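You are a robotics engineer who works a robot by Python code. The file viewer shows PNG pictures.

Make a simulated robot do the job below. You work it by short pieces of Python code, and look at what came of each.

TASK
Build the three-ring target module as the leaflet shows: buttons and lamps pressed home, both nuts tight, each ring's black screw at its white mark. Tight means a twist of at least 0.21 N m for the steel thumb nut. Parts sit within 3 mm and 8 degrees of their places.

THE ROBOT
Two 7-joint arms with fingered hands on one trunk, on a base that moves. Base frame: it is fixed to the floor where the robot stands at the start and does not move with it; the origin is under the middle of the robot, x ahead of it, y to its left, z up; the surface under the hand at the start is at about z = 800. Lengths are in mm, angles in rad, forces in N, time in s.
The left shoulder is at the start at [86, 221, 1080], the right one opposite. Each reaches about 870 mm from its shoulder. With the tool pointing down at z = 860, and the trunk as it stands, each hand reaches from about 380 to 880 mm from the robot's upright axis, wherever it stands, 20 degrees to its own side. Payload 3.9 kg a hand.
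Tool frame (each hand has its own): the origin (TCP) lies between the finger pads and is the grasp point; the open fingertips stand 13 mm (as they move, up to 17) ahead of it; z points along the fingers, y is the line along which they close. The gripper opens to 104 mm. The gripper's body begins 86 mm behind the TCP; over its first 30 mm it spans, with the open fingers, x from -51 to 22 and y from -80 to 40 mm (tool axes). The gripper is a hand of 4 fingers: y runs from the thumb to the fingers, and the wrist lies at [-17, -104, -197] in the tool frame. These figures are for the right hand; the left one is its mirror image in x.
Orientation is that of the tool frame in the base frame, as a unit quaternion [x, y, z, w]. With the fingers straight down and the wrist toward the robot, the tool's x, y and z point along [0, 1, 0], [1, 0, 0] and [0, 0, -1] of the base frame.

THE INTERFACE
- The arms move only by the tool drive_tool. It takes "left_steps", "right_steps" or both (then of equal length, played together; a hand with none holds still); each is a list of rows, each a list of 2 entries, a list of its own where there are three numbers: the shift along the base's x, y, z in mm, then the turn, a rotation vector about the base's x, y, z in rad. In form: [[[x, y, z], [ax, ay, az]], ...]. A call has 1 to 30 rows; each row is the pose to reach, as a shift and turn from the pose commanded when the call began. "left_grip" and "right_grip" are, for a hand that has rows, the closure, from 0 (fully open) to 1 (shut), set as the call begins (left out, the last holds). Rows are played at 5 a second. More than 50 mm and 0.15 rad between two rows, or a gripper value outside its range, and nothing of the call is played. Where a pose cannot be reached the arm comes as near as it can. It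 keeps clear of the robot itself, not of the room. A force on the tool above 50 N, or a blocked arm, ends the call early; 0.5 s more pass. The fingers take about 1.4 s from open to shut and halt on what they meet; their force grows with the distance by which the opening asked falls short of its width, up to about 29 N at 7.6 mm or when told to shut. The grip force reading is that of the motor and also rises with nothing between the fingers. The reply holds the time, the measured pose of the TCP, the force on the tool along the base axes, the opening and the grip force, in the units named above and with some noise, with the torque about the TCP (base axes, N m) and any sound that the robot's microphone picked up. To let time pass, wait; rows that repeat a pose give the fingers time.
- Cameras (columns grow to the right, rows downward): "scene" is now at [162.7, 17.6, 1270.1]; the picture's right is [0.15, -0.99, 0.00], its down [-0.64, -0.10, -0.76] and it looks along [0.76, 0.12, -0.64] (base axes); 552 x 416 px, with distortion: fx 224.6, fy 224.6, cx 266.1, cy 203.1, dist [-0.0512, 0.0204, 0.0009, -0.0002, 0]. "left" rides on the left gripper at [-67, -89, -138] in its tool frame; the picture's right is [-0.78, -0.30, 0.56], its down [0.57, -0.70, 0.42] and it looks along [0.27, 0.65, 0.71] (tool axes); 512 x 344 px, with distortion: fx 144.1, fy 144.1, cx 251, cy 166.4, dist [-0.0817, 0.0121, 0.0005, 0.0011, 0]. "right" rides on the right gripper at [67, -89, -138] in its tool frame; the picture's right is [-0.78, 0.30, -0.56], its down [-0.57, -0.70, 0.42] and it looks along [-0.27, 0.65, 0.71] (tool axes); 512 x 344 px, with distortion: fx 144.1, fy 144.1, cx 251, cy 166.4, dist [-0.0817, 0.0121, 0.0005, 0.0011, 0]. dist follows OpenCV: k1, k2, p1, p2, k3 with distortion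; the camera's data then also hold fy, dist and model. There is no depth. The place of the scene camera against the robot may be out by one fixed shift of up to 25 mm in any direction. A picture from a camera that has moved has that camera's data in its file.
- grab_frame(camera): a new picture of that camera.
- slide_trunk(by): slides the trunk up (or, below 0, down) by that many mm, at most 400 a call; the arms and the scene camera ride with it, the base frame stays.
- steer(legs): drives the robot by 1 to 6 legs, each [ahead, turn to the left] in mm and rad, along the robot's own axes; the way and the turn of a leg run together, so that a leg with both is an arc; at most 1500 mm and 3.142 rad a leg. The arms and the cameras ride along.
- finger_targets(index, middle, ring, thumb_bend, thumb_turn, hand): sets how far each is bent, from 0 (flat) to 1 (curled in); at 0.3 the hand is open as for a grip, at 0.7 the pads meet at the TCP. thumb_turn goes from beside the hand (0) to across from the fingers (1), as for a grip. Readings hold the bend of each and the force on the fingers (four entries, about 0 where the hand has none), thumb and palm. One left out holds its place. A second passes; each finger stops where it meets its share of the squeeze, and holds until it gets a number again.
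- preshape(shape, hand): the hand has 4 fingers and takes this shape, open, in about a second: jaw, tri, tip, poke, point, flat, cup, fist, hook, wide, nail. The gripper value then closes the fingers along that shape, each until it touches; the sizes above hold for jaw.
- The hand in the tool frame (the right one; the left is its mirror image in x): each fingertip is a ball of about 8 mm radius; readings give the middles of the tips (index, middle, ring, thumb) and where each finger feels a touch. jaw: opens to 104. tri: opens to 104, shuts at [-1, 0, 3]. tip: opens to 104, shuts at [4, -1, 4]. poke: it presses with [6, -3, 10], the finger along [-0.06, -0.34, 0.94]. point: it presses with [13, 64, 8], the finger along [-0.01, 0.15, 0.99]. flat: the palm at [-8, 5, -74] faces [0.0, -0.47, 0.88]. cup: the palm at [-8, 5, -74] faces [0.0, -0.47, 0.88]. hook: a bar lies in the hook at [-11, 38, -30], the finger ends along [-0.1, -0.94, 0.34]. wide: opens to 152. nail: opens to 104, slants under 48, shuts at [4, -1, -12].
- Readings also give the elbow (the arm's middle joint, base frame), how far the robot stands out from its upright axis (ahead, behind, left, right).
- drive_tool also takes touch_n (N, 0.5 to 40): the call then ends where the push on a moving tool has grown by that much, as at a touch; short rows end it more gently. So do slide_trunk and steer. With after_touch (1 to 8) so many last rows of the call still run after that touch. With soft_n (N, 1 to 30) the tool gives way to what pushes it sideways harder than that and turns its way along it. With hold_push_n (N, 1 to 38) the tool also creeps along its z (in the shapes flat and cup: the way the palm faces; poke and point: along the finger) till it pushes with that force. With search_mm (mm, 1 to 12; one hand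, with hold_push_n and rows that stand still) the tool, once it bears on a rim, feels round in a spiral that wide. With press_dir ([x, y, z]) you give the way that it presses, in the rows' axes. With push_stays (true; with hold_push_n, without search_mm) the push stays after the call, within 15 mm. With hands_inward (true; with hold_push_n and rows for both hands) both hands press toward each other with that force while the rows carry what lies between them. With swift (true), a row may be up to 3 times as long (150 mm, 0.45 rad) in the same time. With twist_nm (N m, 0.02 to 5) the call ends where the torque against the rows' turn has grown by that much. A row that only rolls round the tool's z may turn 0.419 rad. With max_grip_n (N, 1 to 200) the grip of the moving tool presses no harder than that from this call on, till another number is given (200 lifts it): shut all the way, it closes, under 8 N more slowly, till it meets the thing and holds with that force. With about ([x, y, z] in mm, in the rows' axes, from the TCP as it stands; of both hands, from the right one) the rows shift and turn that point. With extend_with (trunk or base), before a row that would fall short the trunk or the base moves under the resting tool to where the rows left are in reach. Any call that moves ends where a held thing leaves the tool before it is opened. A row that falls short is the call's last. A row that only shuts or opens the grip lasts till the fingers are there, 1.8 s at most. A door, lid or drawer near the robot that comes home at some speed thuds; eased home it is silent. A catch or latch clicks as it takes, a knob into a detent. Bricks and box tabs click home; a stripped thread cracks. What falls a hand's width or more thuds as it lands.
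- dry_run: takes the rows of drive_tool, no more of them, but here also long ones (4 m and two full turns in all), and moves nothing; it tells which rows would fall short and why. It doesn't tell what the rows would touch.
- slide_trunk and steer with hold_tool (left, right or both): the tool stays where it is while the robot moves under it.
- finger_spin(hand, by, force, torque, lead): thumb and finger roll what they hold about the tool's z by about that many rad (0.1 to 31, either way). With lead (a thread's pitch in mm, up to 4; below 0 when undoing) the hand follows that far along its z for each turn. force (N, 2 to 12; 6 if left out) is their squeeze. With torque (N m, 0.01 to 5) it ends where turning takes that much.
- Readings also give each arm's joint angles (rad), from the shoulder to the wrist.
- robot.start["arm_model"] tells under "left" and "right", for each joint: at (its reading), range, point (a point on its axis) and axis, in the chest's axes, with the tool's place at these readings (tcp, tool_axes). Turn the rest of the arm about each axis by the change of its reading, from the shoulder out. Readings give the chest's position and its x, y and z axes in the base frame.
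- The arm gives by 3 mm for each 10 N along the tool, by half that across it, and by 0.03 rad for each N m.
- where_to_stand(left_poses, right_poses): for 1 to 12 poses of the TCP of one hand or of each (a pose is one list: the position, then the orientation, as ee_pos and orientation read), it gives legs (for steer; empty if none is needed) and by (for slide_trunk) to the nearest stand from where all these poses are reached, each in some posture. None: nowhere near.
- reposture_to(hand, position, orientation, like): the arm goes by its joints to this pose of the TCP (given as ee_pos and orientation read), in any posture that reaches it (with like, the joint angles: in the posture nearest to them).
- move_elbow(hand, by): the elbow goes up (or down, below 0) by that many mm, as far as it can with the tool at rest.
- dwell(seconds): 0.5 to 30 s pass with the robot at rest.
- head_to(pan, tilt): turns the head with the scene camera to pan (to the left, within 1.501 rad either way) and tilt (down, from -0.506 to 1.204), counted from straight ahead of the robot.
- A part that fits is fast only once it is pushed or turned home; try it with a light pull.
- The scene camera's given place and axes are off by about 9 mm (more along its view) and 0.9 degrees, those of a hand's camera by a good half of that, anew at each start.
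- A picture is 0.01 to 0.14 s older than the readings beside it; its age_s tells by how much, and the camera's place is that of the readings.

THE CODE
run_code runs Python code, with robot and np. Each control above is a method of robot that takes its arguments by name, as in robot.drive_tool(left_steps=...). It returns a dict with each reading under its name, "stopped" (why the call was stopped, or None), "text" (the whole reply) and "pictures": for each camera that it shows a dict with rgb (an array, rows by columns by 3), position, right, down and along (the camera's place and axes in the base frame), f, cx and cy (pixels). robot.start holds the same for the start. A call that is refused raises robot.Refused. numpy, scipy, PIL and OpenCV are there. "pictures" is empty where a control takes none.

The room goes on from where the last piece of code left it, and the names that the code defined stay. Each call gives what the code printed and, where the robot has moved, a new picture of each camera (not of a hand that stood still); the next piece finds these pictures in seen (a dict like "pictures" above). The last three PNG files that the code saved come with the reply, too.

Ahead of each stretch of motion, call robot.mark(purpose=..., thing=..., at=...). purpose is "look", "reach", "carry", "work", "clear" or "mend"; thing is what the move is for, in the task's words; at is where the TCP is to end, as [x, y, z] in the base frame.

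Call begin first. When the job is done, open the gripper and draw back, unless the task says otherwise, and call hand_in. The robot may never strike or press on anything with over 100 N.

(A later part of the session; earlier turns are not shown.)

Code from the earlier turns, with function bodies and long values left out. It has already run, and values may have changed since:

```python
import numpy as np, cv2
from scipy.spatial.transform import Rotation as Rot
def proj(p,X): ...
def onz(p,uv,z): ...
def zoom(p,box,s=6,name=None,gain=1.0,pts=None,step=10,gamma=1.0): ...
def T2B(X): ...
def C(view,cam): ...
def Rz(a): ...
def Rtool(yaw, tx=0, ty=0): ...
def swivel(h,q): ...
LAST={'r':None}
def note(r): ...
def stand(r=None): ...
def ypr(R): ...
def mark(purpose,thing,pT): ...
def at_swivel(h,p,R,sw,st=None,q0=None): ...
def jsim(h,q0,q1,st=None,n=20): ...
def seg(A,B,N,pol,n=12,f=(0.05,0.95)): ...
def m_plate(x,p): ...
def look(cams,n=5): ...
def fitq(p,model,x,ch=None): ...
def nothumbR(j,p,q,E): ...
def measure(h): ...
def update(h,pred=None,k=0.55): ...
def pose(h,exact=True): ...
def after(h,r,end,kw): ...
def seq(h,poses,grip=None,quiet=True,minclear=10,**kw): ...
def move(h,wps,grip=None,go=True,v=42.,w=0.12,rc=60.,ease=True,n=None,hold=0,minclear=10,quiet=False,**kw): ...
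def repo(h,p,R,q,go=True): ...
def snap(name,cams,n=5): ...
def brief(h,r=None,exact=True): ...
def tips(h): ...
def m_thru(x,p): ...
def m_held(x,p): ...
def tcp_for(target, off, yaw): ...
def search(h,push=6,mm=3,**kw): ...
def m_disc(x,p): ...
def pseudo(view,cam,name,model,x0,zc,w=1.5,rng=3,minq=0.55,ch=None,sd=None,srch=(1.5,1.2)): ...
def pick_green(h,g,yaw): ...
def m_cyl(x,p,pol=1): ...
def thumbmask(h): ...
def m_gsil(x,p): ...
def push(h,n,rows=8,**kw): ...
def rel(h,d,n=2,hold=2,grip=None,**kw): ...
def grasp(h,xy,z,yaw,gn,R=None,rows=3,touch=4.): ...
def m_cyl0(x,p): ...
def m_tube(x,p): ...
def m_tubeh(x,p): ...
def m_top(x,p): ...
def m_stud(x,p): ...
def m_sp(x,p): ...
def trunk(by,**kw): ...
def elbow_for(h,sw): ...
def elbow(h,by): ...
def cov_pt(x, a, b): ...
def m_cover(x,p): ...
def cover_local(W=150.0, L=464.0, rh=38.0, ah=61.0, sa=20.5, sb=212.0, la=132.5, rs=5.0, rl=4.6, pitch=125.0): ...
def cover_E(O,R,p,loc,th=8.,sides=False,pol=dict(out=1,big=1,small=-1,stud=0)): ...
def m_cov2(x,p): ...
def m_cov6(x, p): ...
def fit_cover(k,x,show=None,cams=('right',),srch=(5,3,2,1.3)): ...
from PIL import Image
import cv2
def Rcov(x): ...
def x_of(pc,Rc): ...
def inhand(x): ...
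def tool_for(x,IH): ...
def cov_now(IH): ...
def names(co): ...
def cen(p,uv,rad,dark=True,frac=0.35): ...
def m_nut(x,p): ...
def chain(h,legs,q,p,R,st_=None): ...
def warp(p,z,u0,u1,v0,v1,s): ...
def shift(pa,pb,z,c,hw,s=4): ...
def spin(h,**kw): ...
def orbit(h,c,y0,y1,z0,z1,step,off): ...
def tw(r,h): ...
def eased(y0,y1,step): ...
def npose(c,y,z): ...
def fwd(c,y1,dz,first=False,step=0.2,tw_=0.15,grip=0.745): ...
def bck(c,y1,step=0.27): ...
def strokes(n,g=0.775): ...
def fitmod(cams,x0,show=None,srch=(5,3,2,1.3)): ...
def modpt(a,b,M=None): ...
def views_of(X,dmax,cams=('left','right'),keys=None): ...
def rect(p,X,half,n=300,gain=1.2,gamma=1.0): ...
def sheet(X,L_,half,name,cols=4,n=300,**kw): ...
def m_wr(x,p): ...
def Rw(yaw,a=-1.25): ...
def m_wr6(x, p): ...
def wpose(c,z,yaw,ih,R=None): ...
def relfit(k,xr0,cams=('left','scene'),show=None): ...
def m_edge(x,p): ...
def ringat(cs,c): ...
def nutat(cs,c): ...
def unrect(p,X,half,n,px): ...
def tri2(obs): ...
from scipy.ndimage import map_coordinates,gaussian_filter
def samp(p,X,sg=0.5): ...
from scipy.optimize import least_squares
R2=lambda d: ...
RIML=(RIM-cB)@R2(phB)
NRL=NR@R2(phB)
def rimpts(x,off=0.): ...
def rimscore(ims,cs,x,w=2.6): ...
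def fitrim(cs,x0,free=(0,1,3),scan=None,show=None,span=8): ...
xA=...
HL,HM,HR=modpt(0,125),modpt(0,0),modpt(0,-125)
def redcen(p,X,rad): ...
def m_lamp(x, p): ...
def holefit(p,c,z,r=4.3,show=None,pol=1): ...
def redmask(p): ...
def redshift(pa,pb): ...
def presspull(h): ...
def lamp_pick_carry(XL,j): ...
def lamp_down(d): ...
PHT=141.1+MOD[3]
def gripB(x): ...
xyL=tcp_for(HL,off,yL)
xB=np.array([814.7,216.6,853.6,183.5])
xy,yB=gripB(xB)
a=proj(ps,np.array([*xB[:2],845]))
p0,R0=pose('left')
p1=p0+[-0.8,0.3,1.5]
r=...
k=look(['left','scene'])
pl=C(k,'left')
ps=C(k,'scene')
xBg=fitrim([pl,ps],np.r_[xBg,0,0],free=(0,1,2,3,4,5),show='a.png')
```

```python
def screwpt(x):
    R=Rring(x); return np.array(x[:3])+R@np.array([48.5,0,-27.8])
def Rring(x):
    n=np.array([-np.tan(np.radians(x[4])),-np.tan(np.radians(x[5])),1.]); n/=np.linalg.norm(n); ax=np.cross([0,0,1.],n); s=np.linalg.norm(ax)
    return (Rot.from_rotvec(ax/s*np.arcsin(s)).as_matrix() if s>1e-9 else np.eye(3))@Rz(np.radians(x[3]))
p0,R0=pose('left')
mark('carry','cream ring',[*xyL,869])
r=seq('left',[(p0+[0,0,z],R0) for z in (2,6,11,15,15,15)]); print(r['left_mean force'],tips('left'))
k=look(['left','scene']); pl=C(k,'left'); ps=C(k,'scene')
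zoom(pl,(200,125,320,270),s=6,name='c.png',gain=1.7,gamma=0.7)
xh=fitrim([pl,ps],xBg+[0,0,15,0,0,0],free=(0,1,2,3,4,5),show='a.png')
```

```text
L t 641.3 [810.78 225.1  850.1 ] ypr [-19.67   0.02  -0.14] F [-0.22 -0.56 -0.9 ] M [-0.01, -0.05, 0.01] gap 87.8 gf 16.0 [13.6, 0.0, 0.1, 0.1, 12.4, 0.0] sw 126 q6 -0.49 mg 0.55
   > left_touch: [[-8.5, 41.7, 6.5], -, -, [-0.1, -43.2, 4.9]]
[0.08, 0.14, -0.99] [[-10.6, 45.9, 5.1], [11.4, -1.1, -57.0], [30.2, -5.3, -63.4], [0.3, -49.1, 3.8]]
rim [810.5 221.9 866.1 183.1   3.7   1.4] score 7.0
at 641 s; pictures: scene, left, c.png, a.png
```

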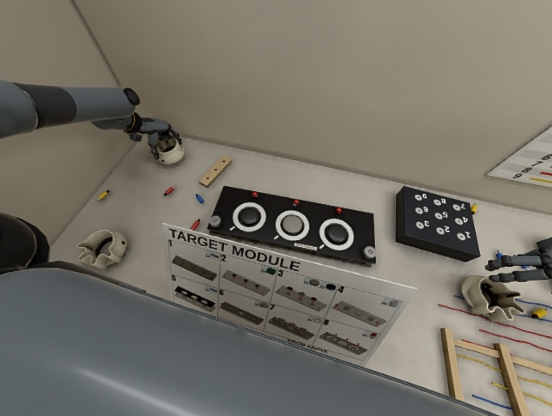

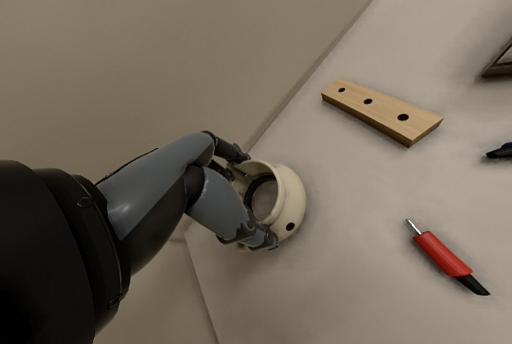

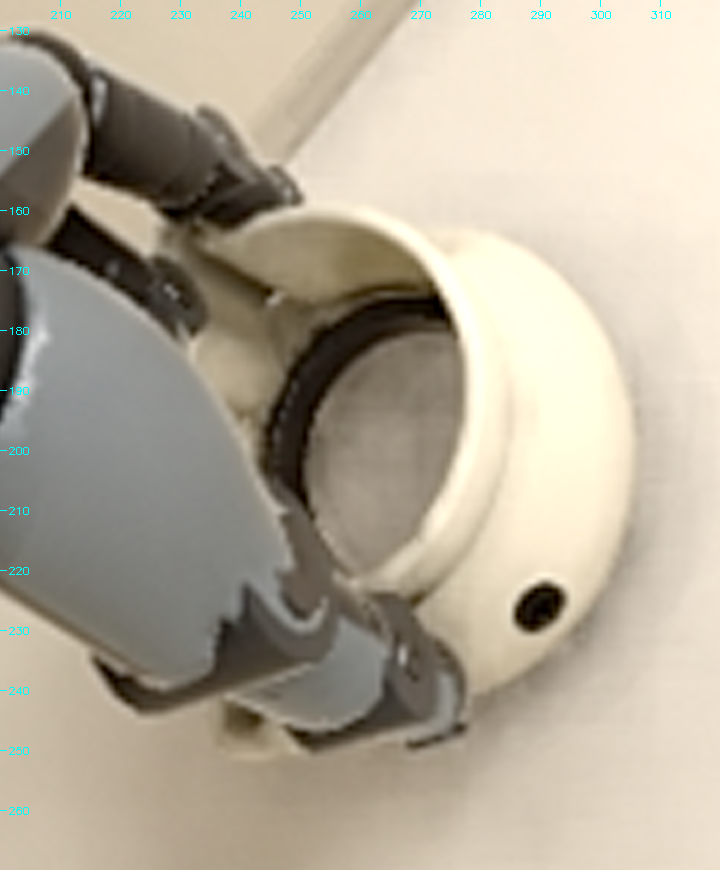

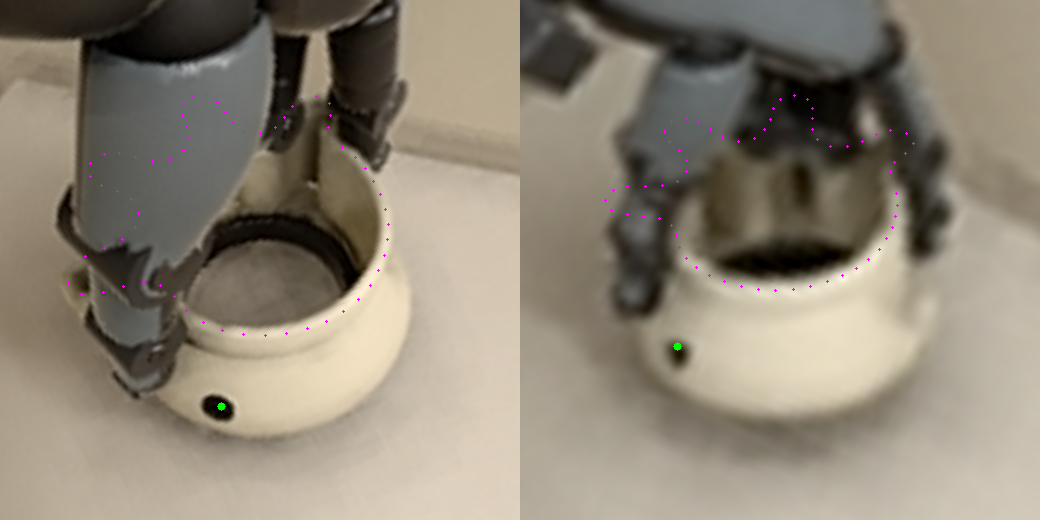

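```python
def ringX(x,P): return np.array(x[:3])+np.asarray(P)@Rring(x).T
CRM=dict(ri=29.5,zb=-53.2,ro=33.,zt=-41.,rs=48.5,zs=-27.6)
def ringfeat(x,p,M,spig=True):
    R=Rring(x); c=R.T@(p['position']-np.array(x[:3])); a0=np.arctan2(c[1],c[0])+np.pi
    F=[(np.column_stack([RIML,0*RIML[:,0]]),np.column_stack([NRL,0*RIML[:,0]]),'ridge')]
    if spig:
        t=a0+np.radians(np.arange(-80,81,6)); n=np.column_stack([np.cos(t),np.sin(t),0*t])
        F.append((n*M['ri']+[0,0,M['zb']],n,'down')); F.append((n*M['ro']+[0,0,M['zt']],n,'up'))
    return F
def handmask(p):
    I=np.asarray(p['rgb'],float); g=gaussian_filter(I,(0.8,0.8,0)); return (g[...,0]-g[...,2])/(g[...,0]+g[...,2]+1)
def fitring(cs,x0,sd=(4,4,4,5,5,5),M=None,freeM=(),srch=(4,2.5,1.5),spig=True,show=None,screw=True):
    M=dict(CRM if M is None else M); x=np.array(list(x0)+[M[k_] for k_ in freeM],float); xp=x.copy(); sd=np.array(list(sd)+[2.]*len(freeM))
    ims=[gaussian_filter(np.asarray(p['rgb'],float).mean(2),0.45) for p in cs]
    def Mof(x): m=dict(M); m.update(zip(freeM,x[6:])); return m
    for s in srch:
        obs=[]
        for ci,(p,im) in enumerate(zip(cs,ims)):
            for fi,(P,N,kind) in enumerate(ringfeat(x,p,Mof(x),spig)):
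                X=ringX(x,P); R=Rring(x); uv=proj(p,X); T=np.cross([0,0,1.],N)@R.T; tg=proj(p,X+0.3*T)-uv; tg/=np.linalg.norm(tg,axis=1)[:,None]; nn=np.column_stack([tg[:,1],-tg[:,0]])
                dn=proj(p,X+0.3*N@R.T)-uv; nn*=np.sign((nn*dn).sum(1))[:,None]
                sc=np.linalg.norm(proj(p,X[:1]+[0,0,0])-proj(p,X[:1]+np.array(p['right'])),axis=1)[0]
                ds=np.arange(-s,s+0.01,0.2); S=lambda o:map_coordinates(im,[uv[:,None,1]+(ds[None]+o)*nn[:,None,1],uv[:,None,0]+(ds[None]+o)*nn[:,None,0]],order=1,mode='nearest')
                if kind=='ridge':
                    w=max(1.3,2.2*sc); c0=S(0); g=np.minimum(c0-S(w),c0-S(-w)); ok0=c0.max(1)>0.8*np.percentile(c0.max(1),85); thr=6
                else:
                    a_,b_=S(0.8),S(-0.8); g=(a_-b_)*(1 if kind=='up' else -1); ok0=np.minimum(a_,b_).min(1)<30; thr=14
                j=g.argmax(1); ok=ok0&(g.max(1)>thr)&(j>0)&(j<len(ds)-1)
                obs.append((ci,fi,ok,uv+ds[j][:,None]*nn,nn,P,N))
            if screw:
                m=Mof(x); Xs=ringX(x,[[m['rs'],0,m['zs']]])[0]; d=p['position']-Xs
                if (Rring(x)@np.array([0.95,0,0.3]))@d/np.linalg.norm(d)>0.3:
                    sc=p['f']/np.linalg.norm(d) if np.isscalar(p['f']) else p['f'][0]/np.linalg.norm(d); a=proj(p,Xs); h_=cen(p,a,int(np.ceil(7.5*sc))+1)
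                    if np.linalg.norm(h_-a)<5: obs.append((ci,'s',None,h_,None,None,None))
        def res(x):
            out=[(x-xp)/sd*0.3]; m=Mof(x)
            for ci,fi,ok,uv,nn,P,N in obs:
                if fi=='s': out.append(3*(proj(cs[ci],ringX(x,[[m['rs'],0,m['zs']]])[0])-uv)); continue
                if fi==1: P=N*m['ri']+[0,0,m['zb']]
                if fi==2: P=N*m['ro']+[0,0,m['zt']]
                out.append(((proj(cs[ci],ringX(x,P))-uv)*nn).sum(1)[ok])
            return np.concatenate(out)
        o=least_squares(res,x,loss='soft_l1',f_scale=0.35); x=o.x
    e=np.sqrt(np.diag(np.linalg.inv(o.jac.T@o.jac)))*0.4
    print('ring',np.round(x,1),'+-',np.round(e,1),'n',[(ci,fi,int(ok.sum()) if ok is not None else 1) for ci,fi,ok,*_ in obs],'mad %.2f'%np.median(np.abs(o.fun)))
    if show:
        tl=[]
        for ci,p in enumerate(cs):
            a=proj(p,ringX(x,[[0,0,-25]])[0]); hw=np.abs(proj(p,ringX(x,np.column_stack([RIML,0*RIML[:,0]])))-a).max()*1.2; z_=260/hw
            t=cv2.warpAffine((np.clip(np.asarray(p['rgb'],float)*1.4/255,0,1)**0.8*255).astype(np.uint8),np.array([[1/z_,0,a[0]-hw],[0,1/z_,a[1]-hw]]),(520,520),flags=cv2.INTER_CUBIC|cv2.WARP_INVERSE_MAP)
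            for c2,fi,ok,uv,nn,P,N in obs:
                if c2!=ci: continue
                if fi=='s': m=Mof(x); Q=proj(p,ringX(x,[[m['rs'],0,m['zs']]])); ok=[True]
                else: Q=proj(p,ringX(x,P))
                for q_,k_ in zip(Q,ok): cv2.circle(t,tuple(np.round((q_-a+hw)*z_).astype(int).tolist()),2 if k_ else 1,(0,200,255) if k_ else (255,0,255),-1)
            tl.append(t)
        Image.fromarray(np.hstack(tl)).save(show)
    return x
xx=fitring([C('61','left'),C('62','left')],[814.3,216.3,853.6,184,0,0],sd=(4,4,2,5,0.02,0.02),freeM=('ri','ro','zt','rs','zs'),show='b.png')
CRM.update(zip(('ri','ro','zt','rs','zs'),xx[6:])); print(CRM)
xh=fitring([pl],xh,show='a.png'); xh2=fitring([pl,ps],xh,show='c.png')
```

```text
ring [814.  216.4 853.7 184.    0.    0.   28.2  36.  -43.8  48.9 -29.9] +- [0.1 0.1 0.1 0.1 0.  0.  0.1 0.4 0.7 0.1 0.3] n [(0, 0, 130), (0, 1, 22), (0, 2, 26), (0, 's', 1), (1, 0, 129), (1, 1, 22), (1, 2, 21), (1, 's', 1)] mad 0.30
{'ri': np.float64(28.237760731700853), 'zb': -53.2, 'ro': np.float64(36.01888243185589), 'zt': np.float64(-43.819534278093975), 'rs': np.float64(48.90799036524968), 'zs': np.float64(-29.87783685295736)}
ring [809.3 222.  867.1 180.4   3.8  -1.6] +- [0.3 0.1 0.5 0.2 0.2 0.2] n [(0, 0, 24), (0, 1, 23), (0, 2, 15), (0, 's', 1)] mad 0.11
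ring [811.6 221.7 863.4 178.4   4.3  -1.1] +- [0.4 0.1 0.5 0.5 0.2 0.3] n [(0, 0, 26), (0, 1, 23), (0, 2, 18), (0, 's', 1), (1, 0, 23), (1, 1, 11), (1, 2, 13), (1, 's', 1)] mad 0.26
at 641 s; pictures: b.png, a.png, c.png
```

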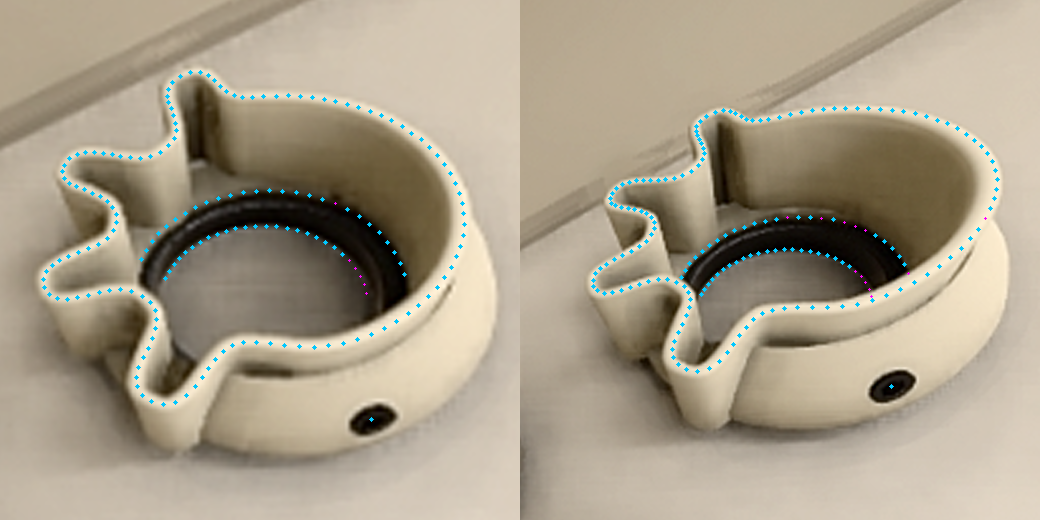

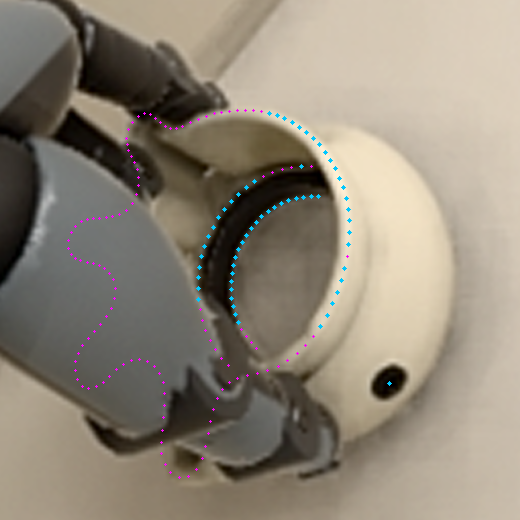

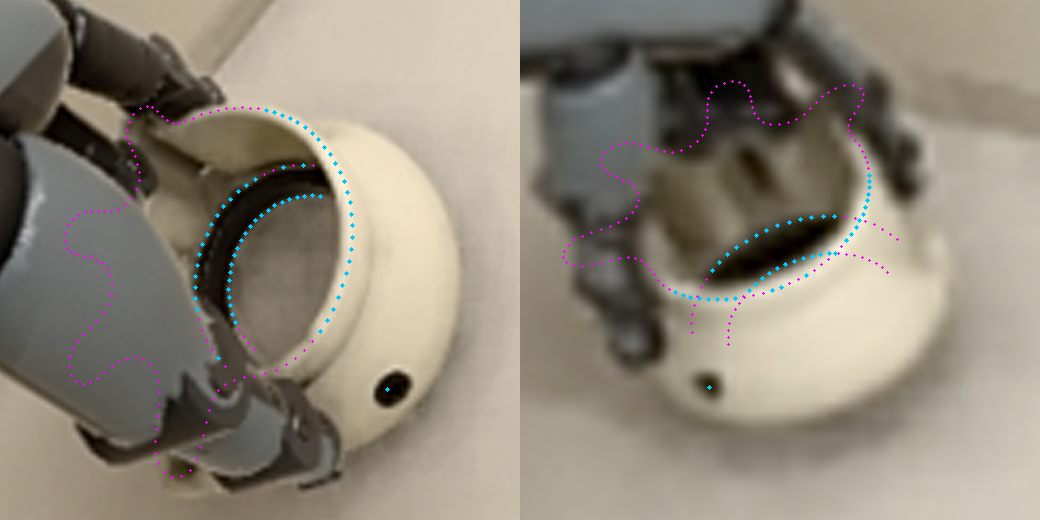

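```python
def ring_ih(h,x):
    p,R=pose(h); return R.T@(np.array(x[:3])-p),R.T@Rring(x)
def ring_tool(x,IH):
    R=Rring(x)@IH[1].T; return np.array(x[:3])-R@IH[0],R
def ring_now(h,IH):
    p,R=pose(h); Rr=R@IH[1]; n=Rr[:,2]; x=np.array([*(p+R@IH[0]),0,np.degrees(np.arctan(-n[0]/n[2])),np.degrees(np.arctan(-n[1]/n[2]))])
    e=Rring(x).T@Rr[:,0]; x[3]=np.degrees(np.arctan2(e[1],e[0]))%360; return x
RIH=ring_ih('left',xh); print(RIH[0],ring_now('left',RIH))
pT,Rt=ring_tool([*HL,907,PHT,0,0],RIH); print(pT,ypr(Rt))
p0,R0=pose('left')
mark('carry','cream ring',pT-[0,0,18])
r=move('left',[(p0+[-10,-10,55],R0),(np.array([715,15,918.]),Rtool(-42)),(pT+[0,0,26],Rt),(pT,Rt)],v=32,rc=35)
k=look(['scene','left']); pl=C(k,'left'); ps=C(k,'scene'); x0=ring_now('left',RIH); print(x0)
xh=fitring([pl],x0,sd=(2,2,1.5,3,2,2),spig=False,show='a.png')
zoom(pl,(170,90,370,300),s=5,name='c.png',gain=1.7,gamma=0.7,step=20)
```

```text
[ -3.46  -0.32 -17.02] [809.33 221.99 867.13 180.37   3.84  -1.59]
[ 633.94 -132.36  890.  ] [-55.98   4.17   0.07]
sim left 17 rows: ik err 0.0 min clear leaf/wall/table [ 42.  43. 131.] swivel [126. 126. 125. 123. 121. 118. 113. 109. 107. 107.] margin 0.16 q end [1.02, 1.48, -1.72, 2.31, 0.73, -0.43, 0.51]
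L t 645.1 [ 633.62 -132.59  889.65] ypr [-56.07   4.01   0.15] F [ 0.06 -0.67 -0.7 ] M [-0.02, -0.0, 0.06] gap 87.8 gf 16.4 [13.7, 0.0, 0.0, 0.0, 12.5, 0.0] sw 105 q6 -0.45 mg 0.20
   > left_touch: [[-9.6, 41.6, 5.8], -, -, [0.1, -43.2, 4.7]]
[ 631.19 -135.27  906.65  143.96    0.16   -0.08]
ring [ 629.1 -132.9  909.7  144.8   -5.     1.2] +- [0.7 0.7 3.  2.  1.9 1.4] n [(0, 0, 29), (0, 's', 1)] mad 0.16
at 645 s; pictures: scene, left, a.png, c.png
```

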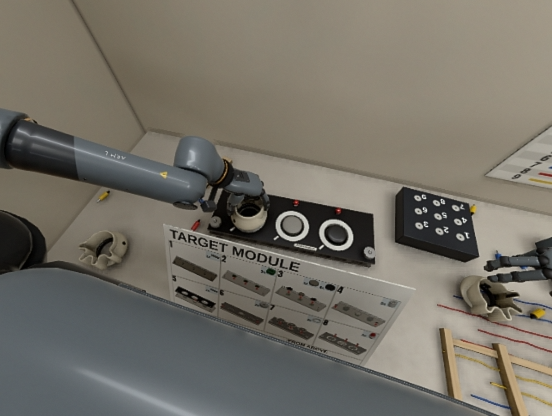

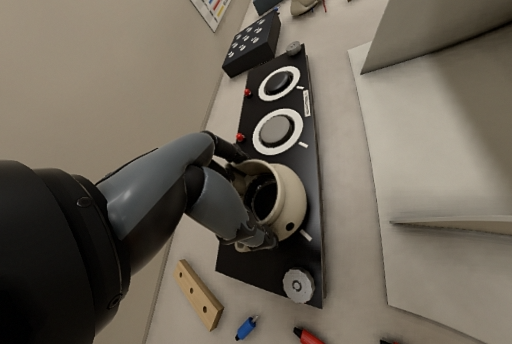

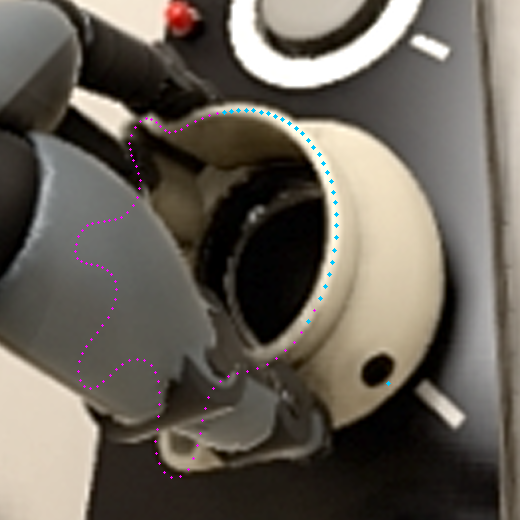

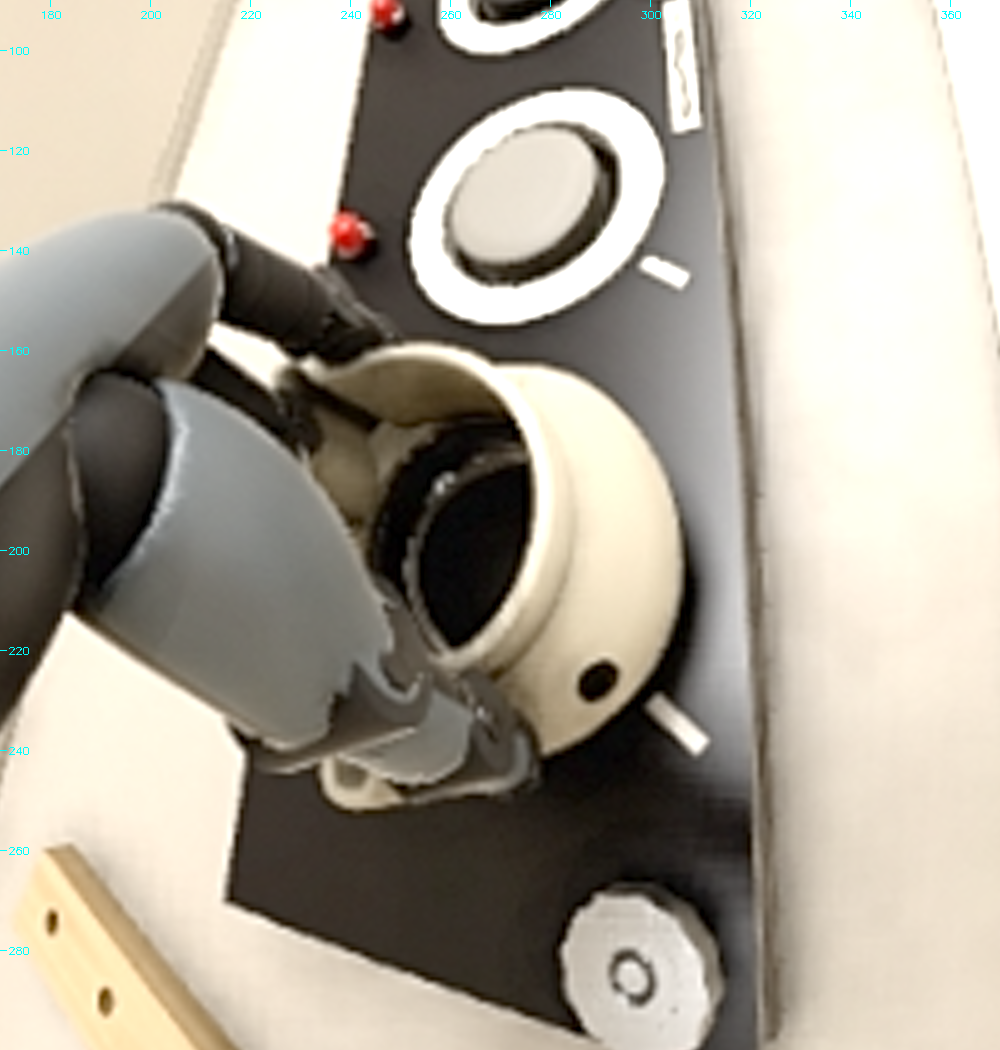

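```python
a_=ringat([pl],HM); b_=ringat([pl],HR); n_=nutat([pl],modpt(-39.8,212)+[1,-0.5])
print('mid',a_-HM,'right',b_-HR,'nut',n_-modpt(-39.8,212))
xh=fitring([pl],x0,sd=(2,2,0.5,0.5,0.5,0.5),spig=False,screw=False)
print('screw px',cen(pl,(289.3,226.2),6),'model',proj(pl,ringX(x0,[[CRM['rs'],0,CRM['zs']]])[0]))
mk=onz(pl,cen(pl,(305.3,234.8),9,dark=False,frac=0.5),839.); print('mark',mk,np.degrees(np.arctan2(*(mk[:2]-HL)[::-1])))
xs_=fitring([ps],x0,sd=(2,2,0.5,0.5,0.5,0.5),spig=False,screw=False,show='a.png'); print(ringat([ps],HM)-HM)
```

```text
fit u=638.7(0.1), v=-258.7(0.1), z=842.4(0.0), su=0.0(0.0), sv=-0.0(0.0) | n,mad [(84, 0.1)]
fit u=644.6(0.1), v=-382.4(0.2), z=842.4(0.0), su=0.0(0.0), sv=-0.0(0.0) | n,mad [(84, 0.12)]
fit u=588.0(0.1), v=-48.2(0.1), z1=853.2(0.0), r=15.2(0.1), ri=5.0(0.1) | n,mad [(38, 0.2)]
mid [0.68 1.19] right [0.15 2.31] nut [0.7  2.08]
ring [ 632.  -134.9  906.5  144.     0.1    0.4] +- [0.4 0.3 0.7 0.7 0.7 0.7] n [(0, 0, 29)] mad 0.10
screw px [289.43 226.28] model [289.96 226.34]
mark [581.75 -97.18 839.  ] 142.74390658399085
ring [ 630.3 -137.6  906.6  144.     0.1   -0.1] +- [0.5 0.5 0.7 0.7 0.7 0.7] n [(0, 0, 28)] mad 0.12
fit u=637.8(0.2), v=-259.8(0.2), z=842.4(0.0), su=0.0(0.0), sv=0.0(0.0) | n,mad [(84, 0.12)]
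[-0.15  0.07]
at 645 s; pictures: a.png
```

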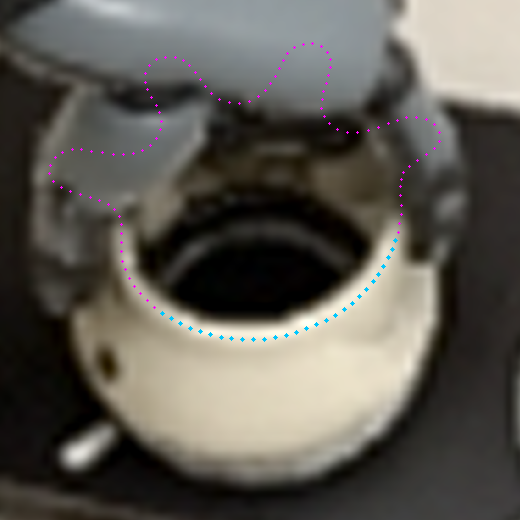

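```python
def ring_down(h,d,depth=24,tn=4.0):
    p0,R0=pose(h); zs=[1.0,2.2]+list(np.arange(3.7,depth,1.5))
    return seq(h,[(p0+[*(np.array(d)*min(1,z/2.2)),-z],R0) for z in zs],touch_n=tn)
r=ring_down('left',(0.7,1.8))
k=look(['scene','left']); pl=C(k,'left'); ps=C(k,'scene'); x0=ring_now('left',RIH); print(x0)
xh=fitring([pl,ps],x0,sd=(2,2,2,2,2,2),spig=False,screw=False,show='a.png')
```

```text
L t 647.5 [ 635.62 -131.39  879.88] ypr [-56.     3.9    0.27] F [-0.84 -0.2   1.5 ] M [0.04, -0.04, -0.02] gap 87.7 gf 15.8 [13.3, 0.0, 0.0, 0.0, 13.0, 0.0] sw 106 q6 -0.43 mg 0.23
   > left_touch: [[-8.8, 40.8, 5.8], -, -, [1.5, -43.2, 4.5]]
   > stopped in row 9 (left hand): the force on the tool changed by as much as was asked; the commanded pose now lies on the row's line, as far along as the tool got
[ 633.16 -134.06  896.87  144.01    0.32   -0.11]
ring [ 637.1 -136.2  891.   143.6    6.6   -0.5] +- [0.6 0.4 1.4 2.7 1.3 1.5] n [(0, 0, 32), (1, 0, 25)] mad 0.17
at 648 s; pictures: scene, left, a.png
```

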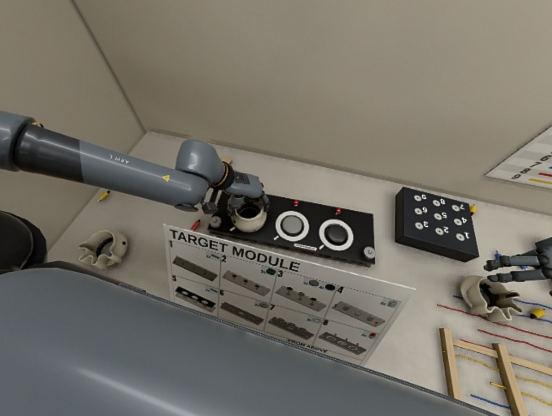

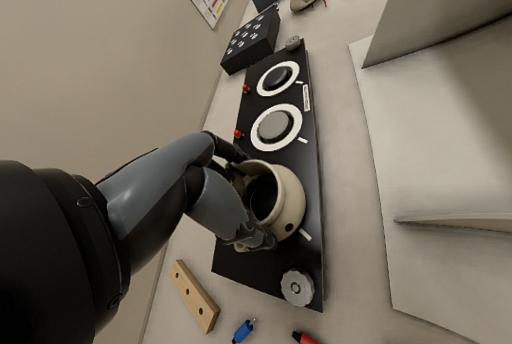

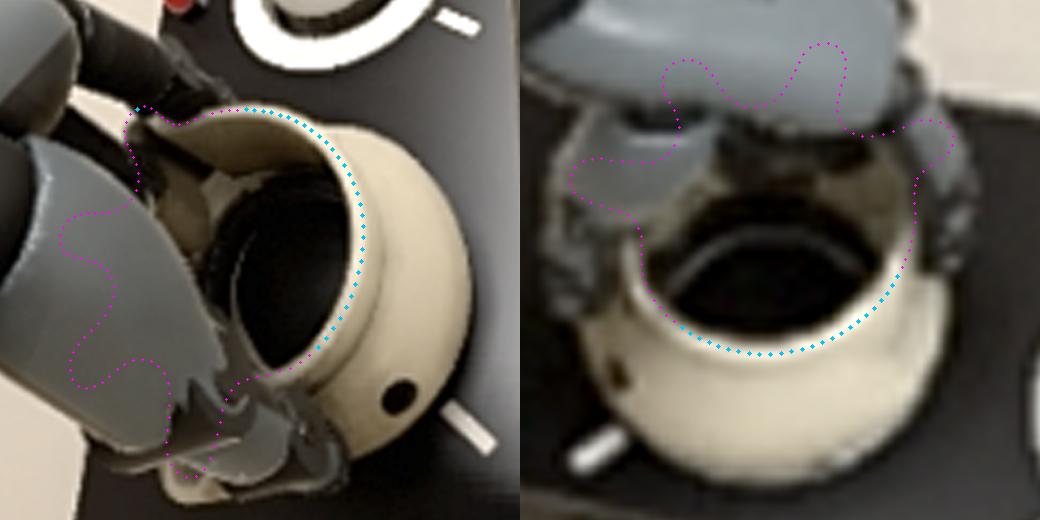

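```python
mark('work','cream ring',pose('left')[0]-[1,1,7])
ds=[(-0.6,-0.5),(-1.2,-1.0),(-1.7,-1.3),(-1.7,-1.3),(-1.2,-0.8),(-1.2,-0.8)]
r=note(robot.drive_tool(left_steps=[[T2B(np.array([*d,0.])).tolist(),[0,0,0]] for d in ds],hold_push_n=6)); update('left'); brief('left'); print(ring_now('left',RIH))
```

```text
L t 649.2 [ 633.17 -131.27  869.66] ypr [-56.12   3.87   0.18] F [-0.24 -0.33  0.4 ] M [0.06, 0.05, -0.01] gap 87.3 gf 16.0 [13.4, 0.1, 0.1, 0.0, 12.7, 0.0] sw 105 q6 -0.42 mg 0.25
   > left_touch: [[-8.9, 42.1, 5.8], -, -, [0.6, -42.5, 4.9]]
[ 630.72 -133.92  886.66  143.9     0.26   -0.18]
at 649 s; pictures: scene, left
```

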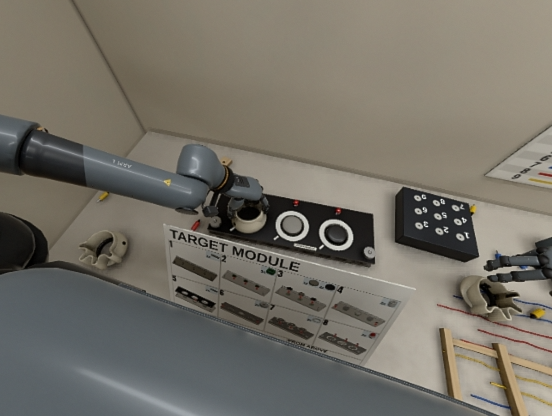

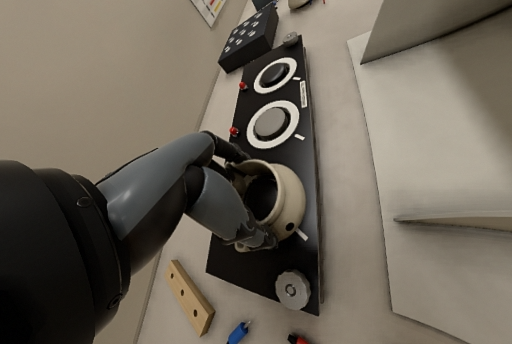

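```python
p0,R0=pose('left')
r=seq('left',[(p0+[0,0,-z],R0) for z in (1,2,3,4,5)],touch_n=3.5)
k=look(['scene','left']); pl=C(k,'left'); ps=C(k,'scene'); x0=ring_now('left',RIH); print(x0)
def ang(a,b): return np.degrees(np.arctan2(a[1]-b[1],a[0]-b[0]))%360
a_=ringat([pl],HM); hl=HL+(a_-HM)
s_=onz(pl,cen(pl,proj(pl,ringX(x0,[[CRM['rs'],0,CRM['zs']]])[0]),6),x0[2]+CRM['zs']); mk=onz(pl,cen(pl,proj(pl,np.array([*(HL+62*R2(PHT)[:,0]),839])),9,dark=False,frac=0.5),839.)
print('screw',s_,ang(s_,hl),'mark',mk,ang(mk,hl))
zoom(pl,(200,130,340,280),s=6,name='c.png',gain=1.7,gamma=0.7,step=20)
```

```text
L t 650.5 [ 633.03 -131.39  869.31] ypr [-56.07   4.07   0.21] F [0.46 0.35 1.2 ] M [0.07, 0.09, -0.02] gap 87.0 gf 15.6 [13.0, 0.0, 0.0, 0.0, 12.7, 0.0] sw 105 q6 -0.43 mg 0.25
   > left_touch: [[-8.9, 41.0, 7.2], -, -, [1.5, -42.8, 5.2]]
   > stopped in row 4 (left hand): the force on the tool changed by as much as was asked; the commanded pose now lies on the row's line, as far along as the tool got
[ 630.6  -134.09  886.3   143.95    0.17    0.  ]
fit u=638.2(0.1), v=-258.6(0.1), z=842.4(0.0), su=0.0(0.0), sv=-0.0(0.0) | n,mad [(84, 0.15)]
screw [ 591.86 -105.03  856.42] 144.2819502834678 mark [581.63 -97.22 839.  ] 143.94495210243747
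at 650 s; pictures: scene, c.png
```

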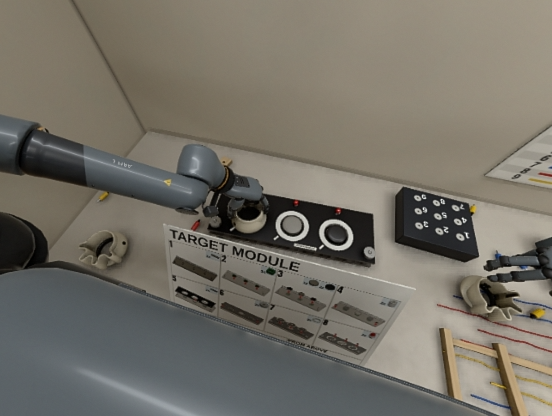

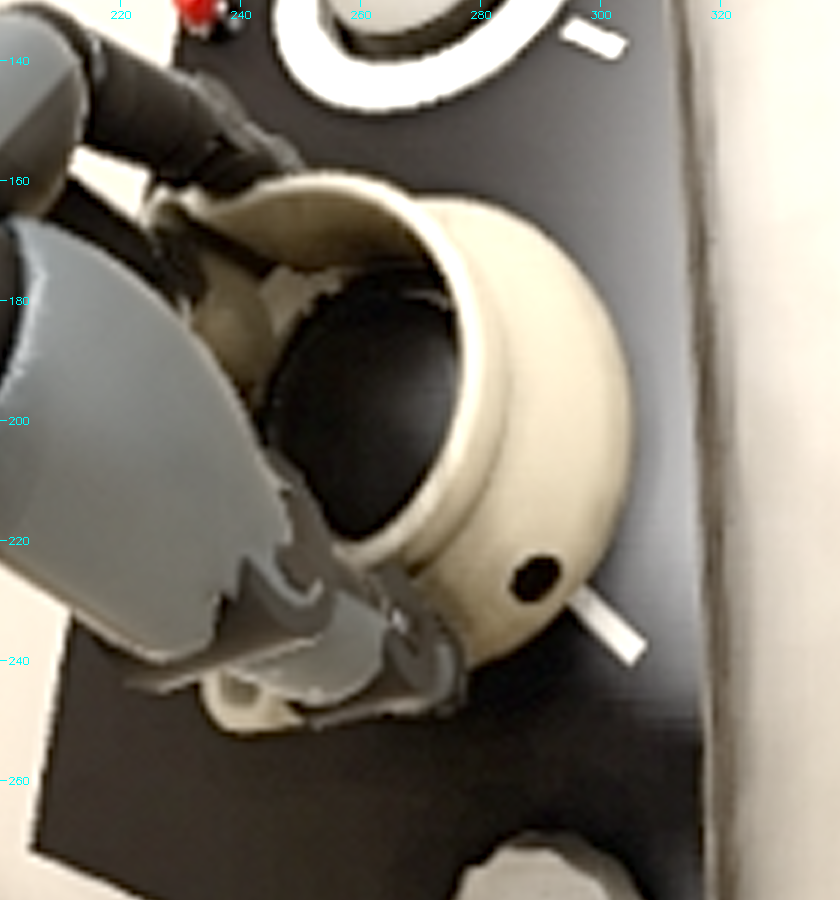

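```python
p0,R0=pose('left')
mark('clear','cream ring',p0+[0,0,90])
r=seq('left',[(p0+[0,0,z],R0) for z in (0.5,1.5,3,6)],grip=0.0,max_grip_n=200)
r=trunk(85)
k=look(['scene','left']); pl=C(k,'left'); ps=C(k,'scene')
xL=fitring([pl,ps],[*HL,886.4,PHT,0,0],sd=(3,3,2,5,2,2),spig=False,screw=False,show='a.png')
ql=np.array(LAST['r']['left_joint angles']); p0,R0=pose('left'); st=stand()
yA=(xA[3]+104.5)-360; yM=PHT+104.5-360; print(yA,yM)
q,p,R=chain('left',[[((560,80,950),-10),((*xA[:2],925),yA),((*xA[:2],849),yA)],[((*xA[:2],925),yA),((580,90,955),-30),((640,-135,962),-85),((*HM,955),yM),((*HM,882),yM)]],ql,p0,R0)
```

```text
L t 656.4 [ 633.41 -131.07  874.83] ypr [-56.06   4.     0.18] F [ 0.63 -0.04  0.2 ] M [-0.01, 0.01, 0.03] gap 98.1 gf 0.0 [0.0, 0.0, 0.0, 0.0, 0.0, 0.0] sw 105 q6 -0.43 mg 0.24
L t 658.2 [ 632.94 -131.7   958.87] ypr [-56.05   3.86   0.1 ] F [ 0.43 -0.82  0.5 ] M [0.04, -0.01, 0.0] gap 98.1 gf 0.1 [0.1, 0.0, 0.0, 0.0, 0.0, 0.0] sw 105 q6 -0.43 mg 0.24
R t 658.2 [ 590.91 -769.78 1014.17] ypr [83.96 -0.24  0.02] F [1.06 0.22 0.6 ] M [0.01, 0.02, 0.0] gap 100.4 gf 0.1 [0.1, 0.0, 0.0, 0.0, 0.0, 0.0] sw 125 q6 1.11 mg 0.79
(np.float64(209.34154399970322), np.float64(-292.242173472311), np.float64(-0.023481776934763887), np.float64(1355.1))
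ring [ 632.7 -134.7  883.   147.1    0.     0. ] +- [0.2 0.1 0.5 0.2 2.7 2.7] n [(0, 0, 85), (1, 0, 67)] mad 0.12
46.091725658683686 -111.45000000000002
sim left 19 rows: ik err 0.0 min clear leaf/wall/table [  9. 136. 116.] swivel [106. 116. 135. 150. 160. 164. 157. 157.] margin 0.02 q end [-0.34, 1.73, -1.15, 1.91, -0.56, -0.73, 2.87]
sim left 29 rows: ik err 120.8 min clear leaf/wall/table [ -3. 136. 136.] swivel [160. 163. 151. 138. 139. 145. 155. 160. 160.] margin 0.00 q end [1.74, 0.42, -2.57, 1.68, -1.77, -0.36, 3.0]
at 660 s; pictures: scene, right, left, a.png
```

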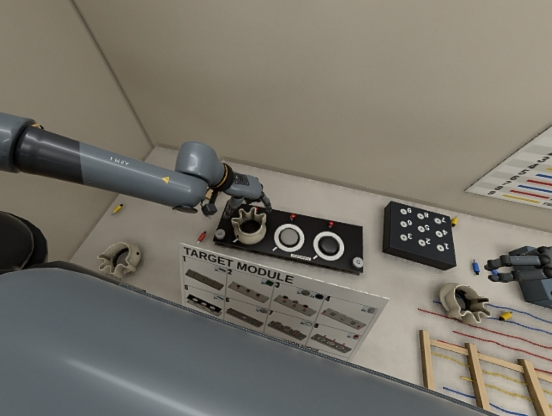

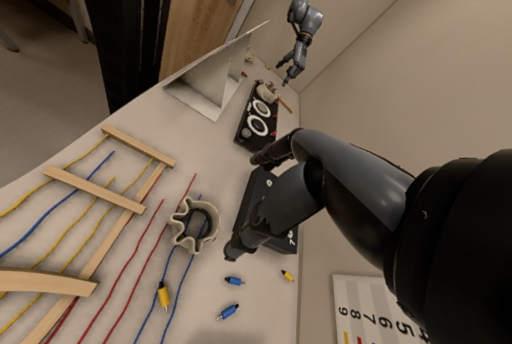

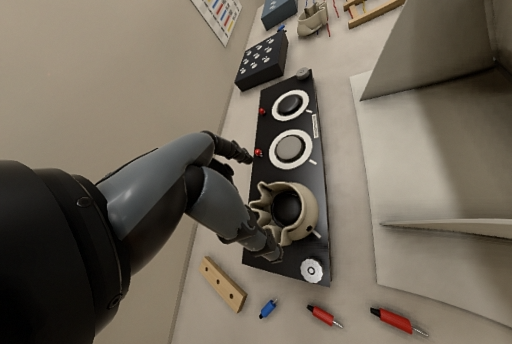

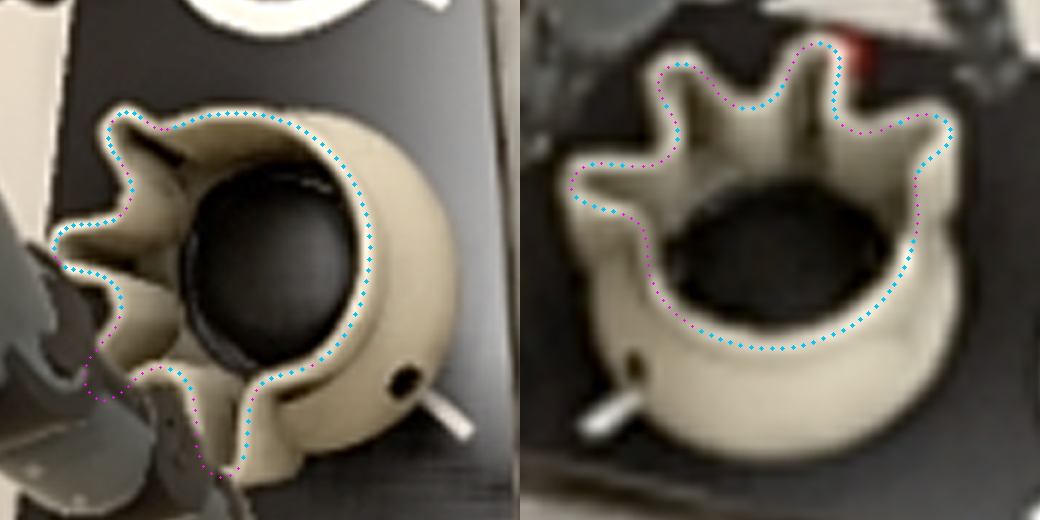

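```python
for c_ in (pl,ps):
    x_=fitring([c_],[*HL,886.0,PHT,0.01,0.01],sd=(3,3,0.02,5,0.02,0.02),spig=False,screw=False); a_=ringat([c_],HM)
    s_=onz(c_,cen(c_,proj(c_,ringX(x_,[[CRM['rs'],0,CRM['zs']]])[0]),4 if c_ is pl else 2),856.3); print('screw dir',ang(s_,x_),'ring-hole',x_[:2]-HL-(a_-HM))
ph=np.array([445,215,925.])
for q0_ in (np.array([-0.92, 0.48, 0.11, 1.97, -0.09, -0.67, 1.09]),):
    for sw in (70,85,100,115):
        qh=at_swivel('left',ph,Rtool(yA),sw,st=st,q0=q0_); print('sw %.0f'%swivel('left',qh),qh); jsim('left',ql,qh,n=21)
        for mid in ([((590,200,945),-15),((650,0,962),-70),((640,-150,962),-95)],):
            q,p,R=chain('left',[[((*xA[:2],849),yA)],[((*xA[:2],925),yA)]+mid+[((*HM,955),yM),((*HM,882),yM)]],qh,ph,Rtool(yA))
```

```text
ring [ 631.8 -134.2  886.   147.2    0.     0. ] +- [0.1 0.1 0.  0.3 0.  0. ] n [(0, 0, 81)] mad 0.29
fit u=638.1(0.1), v=-259.4(0.1), z=842.4(0.0), su=0.0(0.0), sv=-0.0(0.0) | n,mad [(84, 0.1)]
screw dir 145.39916906996723 ring-hole [0.16 0.36]
ring [ 631.3 -135.7  886.   147.4    0.     0. ] +- [0.3 0.4 0.  0.6 0.  0. ] n [(0, 0, 68)] mad 0.12
fit u=638.2(0.2), v=-259.8(0.2), z=842.4(0.0), su=0.0(0.0), sv=0.0(0.0) | n,mad [(84, 0.13)]
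screw dir 141.92394606042828 ring-hole [-0.43 -0.74]
sw 69 [-1.01  0.48  0.21  2.23  0.07 -0.82  0.95]
joint path: min clear [ 25. 145. 179.] tcp [[633.0, -132.0, 959.0], [621.0, -211.0, 959.0], [635.0, -230.0, 974.0], [656.0, -155.0, 969.0], [613.0, 12.0, 933.0], [445.0, 215.0, 925.0]]
sim left 4 rows: ik err 0.0 min clear leaf/wall/table [118. 136. 116.] swivel [69. 68. 67. 67. 67.] margin 0.16 q end [-0.9, 0.4, 0.15, 1.97, -0.03, -0.66, 0.94]
sim left 29 rows: ik err 0.1 min clear leaf/wall/table [ 87. 136. 136.] swivel [ 68.  81. 103. 137. 122. 107.  93.  88.  88.] margin 0.13 q end [0.88, 0.8, -1.47, 1.39, -1.14, 0.82, 1.58]
sw 84 [-1.1   0.72  0.15  2.21 -0.01 -0.75  1.26]
joint path: min clear [ 13. 145. 171.] tcp [[633.0, -132.0, 959.0], [617.0, -187.0, 949.0], [621.0, -192.0, 948.0], [625.0, -120.0, 936.0], [579.0, 29.0, 912.0], [445.0, 215.0, 925.0]]
sim left 4 rows: ik err 0.0 min clear leaf/wall/table [118. 136. 116.] swivel [84. 83. 81. 81. 81.] margin 0.08 q end [-0.95, 0.62, 0.05, 1.95, -0.13, -0.62, 1.26]
sim left 29 rows: ik err 0.1 min clear leaf/wall/table [ 87. 136. 136.] swivel [ 83.  96. 114. 131. 121. 106.  92.  86.  86.] margin 0.04 q end [0.86, 0.79, -1.44, 1.39, -1.17, 0.84, 1.59]
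sw 93 [-1.15  0.85  0.13  2.19 -0.06 -0.72  1.44]
joint path: min clear [ 10. 145. 167.] tcp [[633.0, -132.0, 959.0], [616.0, -173.0, 944.0], [614.0, -169.0, 937.0], [609.0, -97.0, 921.0], [562.0, 41.0, 904.0], [445.0, 215.0, 925.0]]
sim left 4 rows: ik err 0.0 min clear leaf/wall/table [118. 136. 116.] swivel [92. 91. 90. 89. 89.] margin 0.04 q end [-0.98, 0.74, -0.01, 1.94, -0.19, -0.61, 1.45]
sim left 29 rows: ik err 0.1 min clear leaf/wall/table [ 87. 136. 136.] swivel [ 91. 101. 116. 129. 120. 105.  90.  85.  85.] margin 0.00 q end [0.83, 0.79, -1.4, 1.38, -1.21, 0.86, 1.6]
sw 93 [-1.15  0.85  0.13  2.19 -0.06 -0.72  1.44]
joint path: min clear [ 10. 145. 167.] tcp [[633.0, -132.0, 959.0], [616.0, -173.0, 944.0], [614.0, -169.0, 937.0], [609.0, -97.0, 921.0], [562.0, 41.0, 904.0], [445.0, 215.0, 925.0]]
sim left 4 rows: ik err 0.0 min clear leaf/wall/table [118. 136. 116.] swivel [92. 91. 90. 89. 89.] margin 0.04 q end [-0.98, 0.74, -0.01, 1.94, -0.19, -0.61, 1.45]
sim left 29 rows: ik err 0.1 min clear leaf/wall/table [ 87. 136. 136.] swivel [ 91. 101. 116. 129. 120. 105.  90.  85.  85.] margin 0.00 q end [0.83, 0.79, -1.4, 1.38, -1.21, 0.86, 1.6]
at 660 s; pictures: none, as the robot has not moved
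```

```python
for P1,y1 in (((635,20,955),-45),((630,80,950),-35)):
    q1,p1,R1=chain('left',[[(P1,y1)]],ql,p0,R0)
    for sw in (55,70):
        qh=at_swivel('left',ph,Rtool(yA),sw,st=st,q0=np.array([-0.92, 0.48, 0.11, 1.97, -0.09, -0.67, 1.09])); print('sw %.0f'%swivel('left',qh),qh); jsim('left',q1,qh,n=21)
for sw in (55,70):
    qh=at_swivel('left',ph,Rtool(yA),sw,st=st,q0=np.array([-0.92, 0.48, 0.11, 1.97, -0.09, -0.67, 1.09]))
    for mid in ([((590,200,945),-15),((650,0,962),-70),((640,-150,962),-95)],[((520,200,945),-20),((620,60,962),-90),((640,-150,962),-108)]):
        q,p,R=chain('left',[[((*xA[:2],849),yA)],[((*xA[:2],925),yA)]+mid+[((*HM,955),yM),((*HM,882),yM)]],qh,ph,Rtool(yA))
```

```text
sim left 6 rows: ik err 0.0 min clear leaf/wall/table [ 43. 177. 222.] swivel [108. 112. 116. 121. 124. 125. 125.] margin 0.24 q end [0.98, 1.75, -1.86, 2.19, 0.94, -0.07, 0.25]
sw 55 [-0.92  0.27  0.28  2.24  0.11 -0.89  0.69]
joint path: min clear [ 23. 145. 182.] tcp [[635.0, 20.0, 955.0], [623.0, -121.0, 930.0], [631.0, -215.0, 954.0], [669.0, -185.0, 980.0], [648.0, -11.0, 953.0], [445.0, 215.0, 925.0]]
sw 69 [-1.01  0.48  0.21  2.23  0.07 -0.82  0.95]
joint path: min clear [ 14. 145. 171.] tcp [[635.0, 20.0, 955.0], [615.0, -98.0, 923.0], [612.0, -178.0, 929.0], [635.0, -155.0, 942.0], [612.0, -3.0, 926.0], [445.0, 215.0, 925.0]]
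sim left 7 rows: ik err 0.1 min clear leaf/wall/table [ 40. 173. 217.] swivel [108. 112. 116. 121. 125. 127. 128. 128.] margin 0.24 q end [0.46, 1.81, -1.41, 2.07, 0.54, 0.03, 0.71]
sw 55 [-0.92  0.27  0.28  2.24  0.11 -0.89  0.69]
joint path: min clear [ 29. 145. 170.] tcp [[630.0, 80.0, 950.0], [637.0, -50.0, 923.0], [653.0, -116.0, 937.0], [668.0, -77.0, 952.0], [619.0, 57.0, 939.0], [445.0, 215.0, 925.0]]
sw 69 [-1.01  0.48  0.21  2.23  0.07 -0.82  0.95]
joint path: min clear [ 19. 145. 161.] tcp [[630.0, 80.0, 950.0], [625.0, -31.0, 916.0], [628.0, -88.0, 917.0], [632.0, -59.0, 924.0], [589.0, 59.0, 919.0], [445.0, 215.0, 925.0]]
sim left 4 rows: ik err 0.0 min clear leaf/wall/table [118. 136. 116.] swivel [55. 55. 54. 54. 54.] margin 0.25 q end [-0.83, 0.22, 0.25, 1.99, 0.03, -0.71, 0.68]
sim left 29 rows: ik err 0.0 min clear leaf/wall/table [ 41. 136. 136.] swivel [55. 67. 84. 98. 93. 80. 63. 59. 59.] margin 0.22 q end [0.49, 0.66, -0.92, 1.75, 1.35, -1.17, -1.1]
sim left 4 rows: ik err 0.0 min clear leaf/wall/table [118. 136. 116.] swivel [55. 55. 54. 54. 54.] margin 0.25 q end [-0.83, 0.22, 0.25, 1.99, 0.03, -0.71, 0.68]
sim left 33 rows: ik err 0.0 min clear leaf/wall/table [ 40. 136. 136.] swivel [ 55.  77. 110. 107.  96.  76.  59.  58.] margin 0.00 q end [0.48, 0.66, -0.92, 1.75, 1.34, -1.17, -1.1]
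sim left 4 rows: ik err 0.0 min clear leaf/wall/table [118. 136. 116.] swivel [69. 68. 67. 67. 67.] margin 0.16 q end [-0.9, 0.4, 0.15, 1.97, -0.03, -0.66, 0.94]
sim left 29 rows: ik err 0.1 min clear leaf/wall/table [ 87. 136. 136.] swivel [ 68.  81. 103. 137. 122. 107.  93.  88.  88.] margin 0.13 q end [0.88, 0.8, -1.47, 1.39, -1.14, 0.82, 1.58]
sim left 4 rows: ik err 0.0 min clear leaf/wall/table [118. 136. 116.] swivel [69. 68. 67. 67. 67.] margin 0.16 q end [-0.9, 0.4, 0.15, 1.97, -0.03, -0.66, 0.94]
sim left 33 rows: ik err 0.1 min clear leaf/wall/table [ 40. 136. 136.] swivel [ 68.  91. 110. 107.  96.  76.  59.  58.] margin 0.00 q end [0.48, 0.66, -0.92, 1.75, 1.34, -1.17, -1.1]
at 660 s; pictures: none, as the robot has not moved
```

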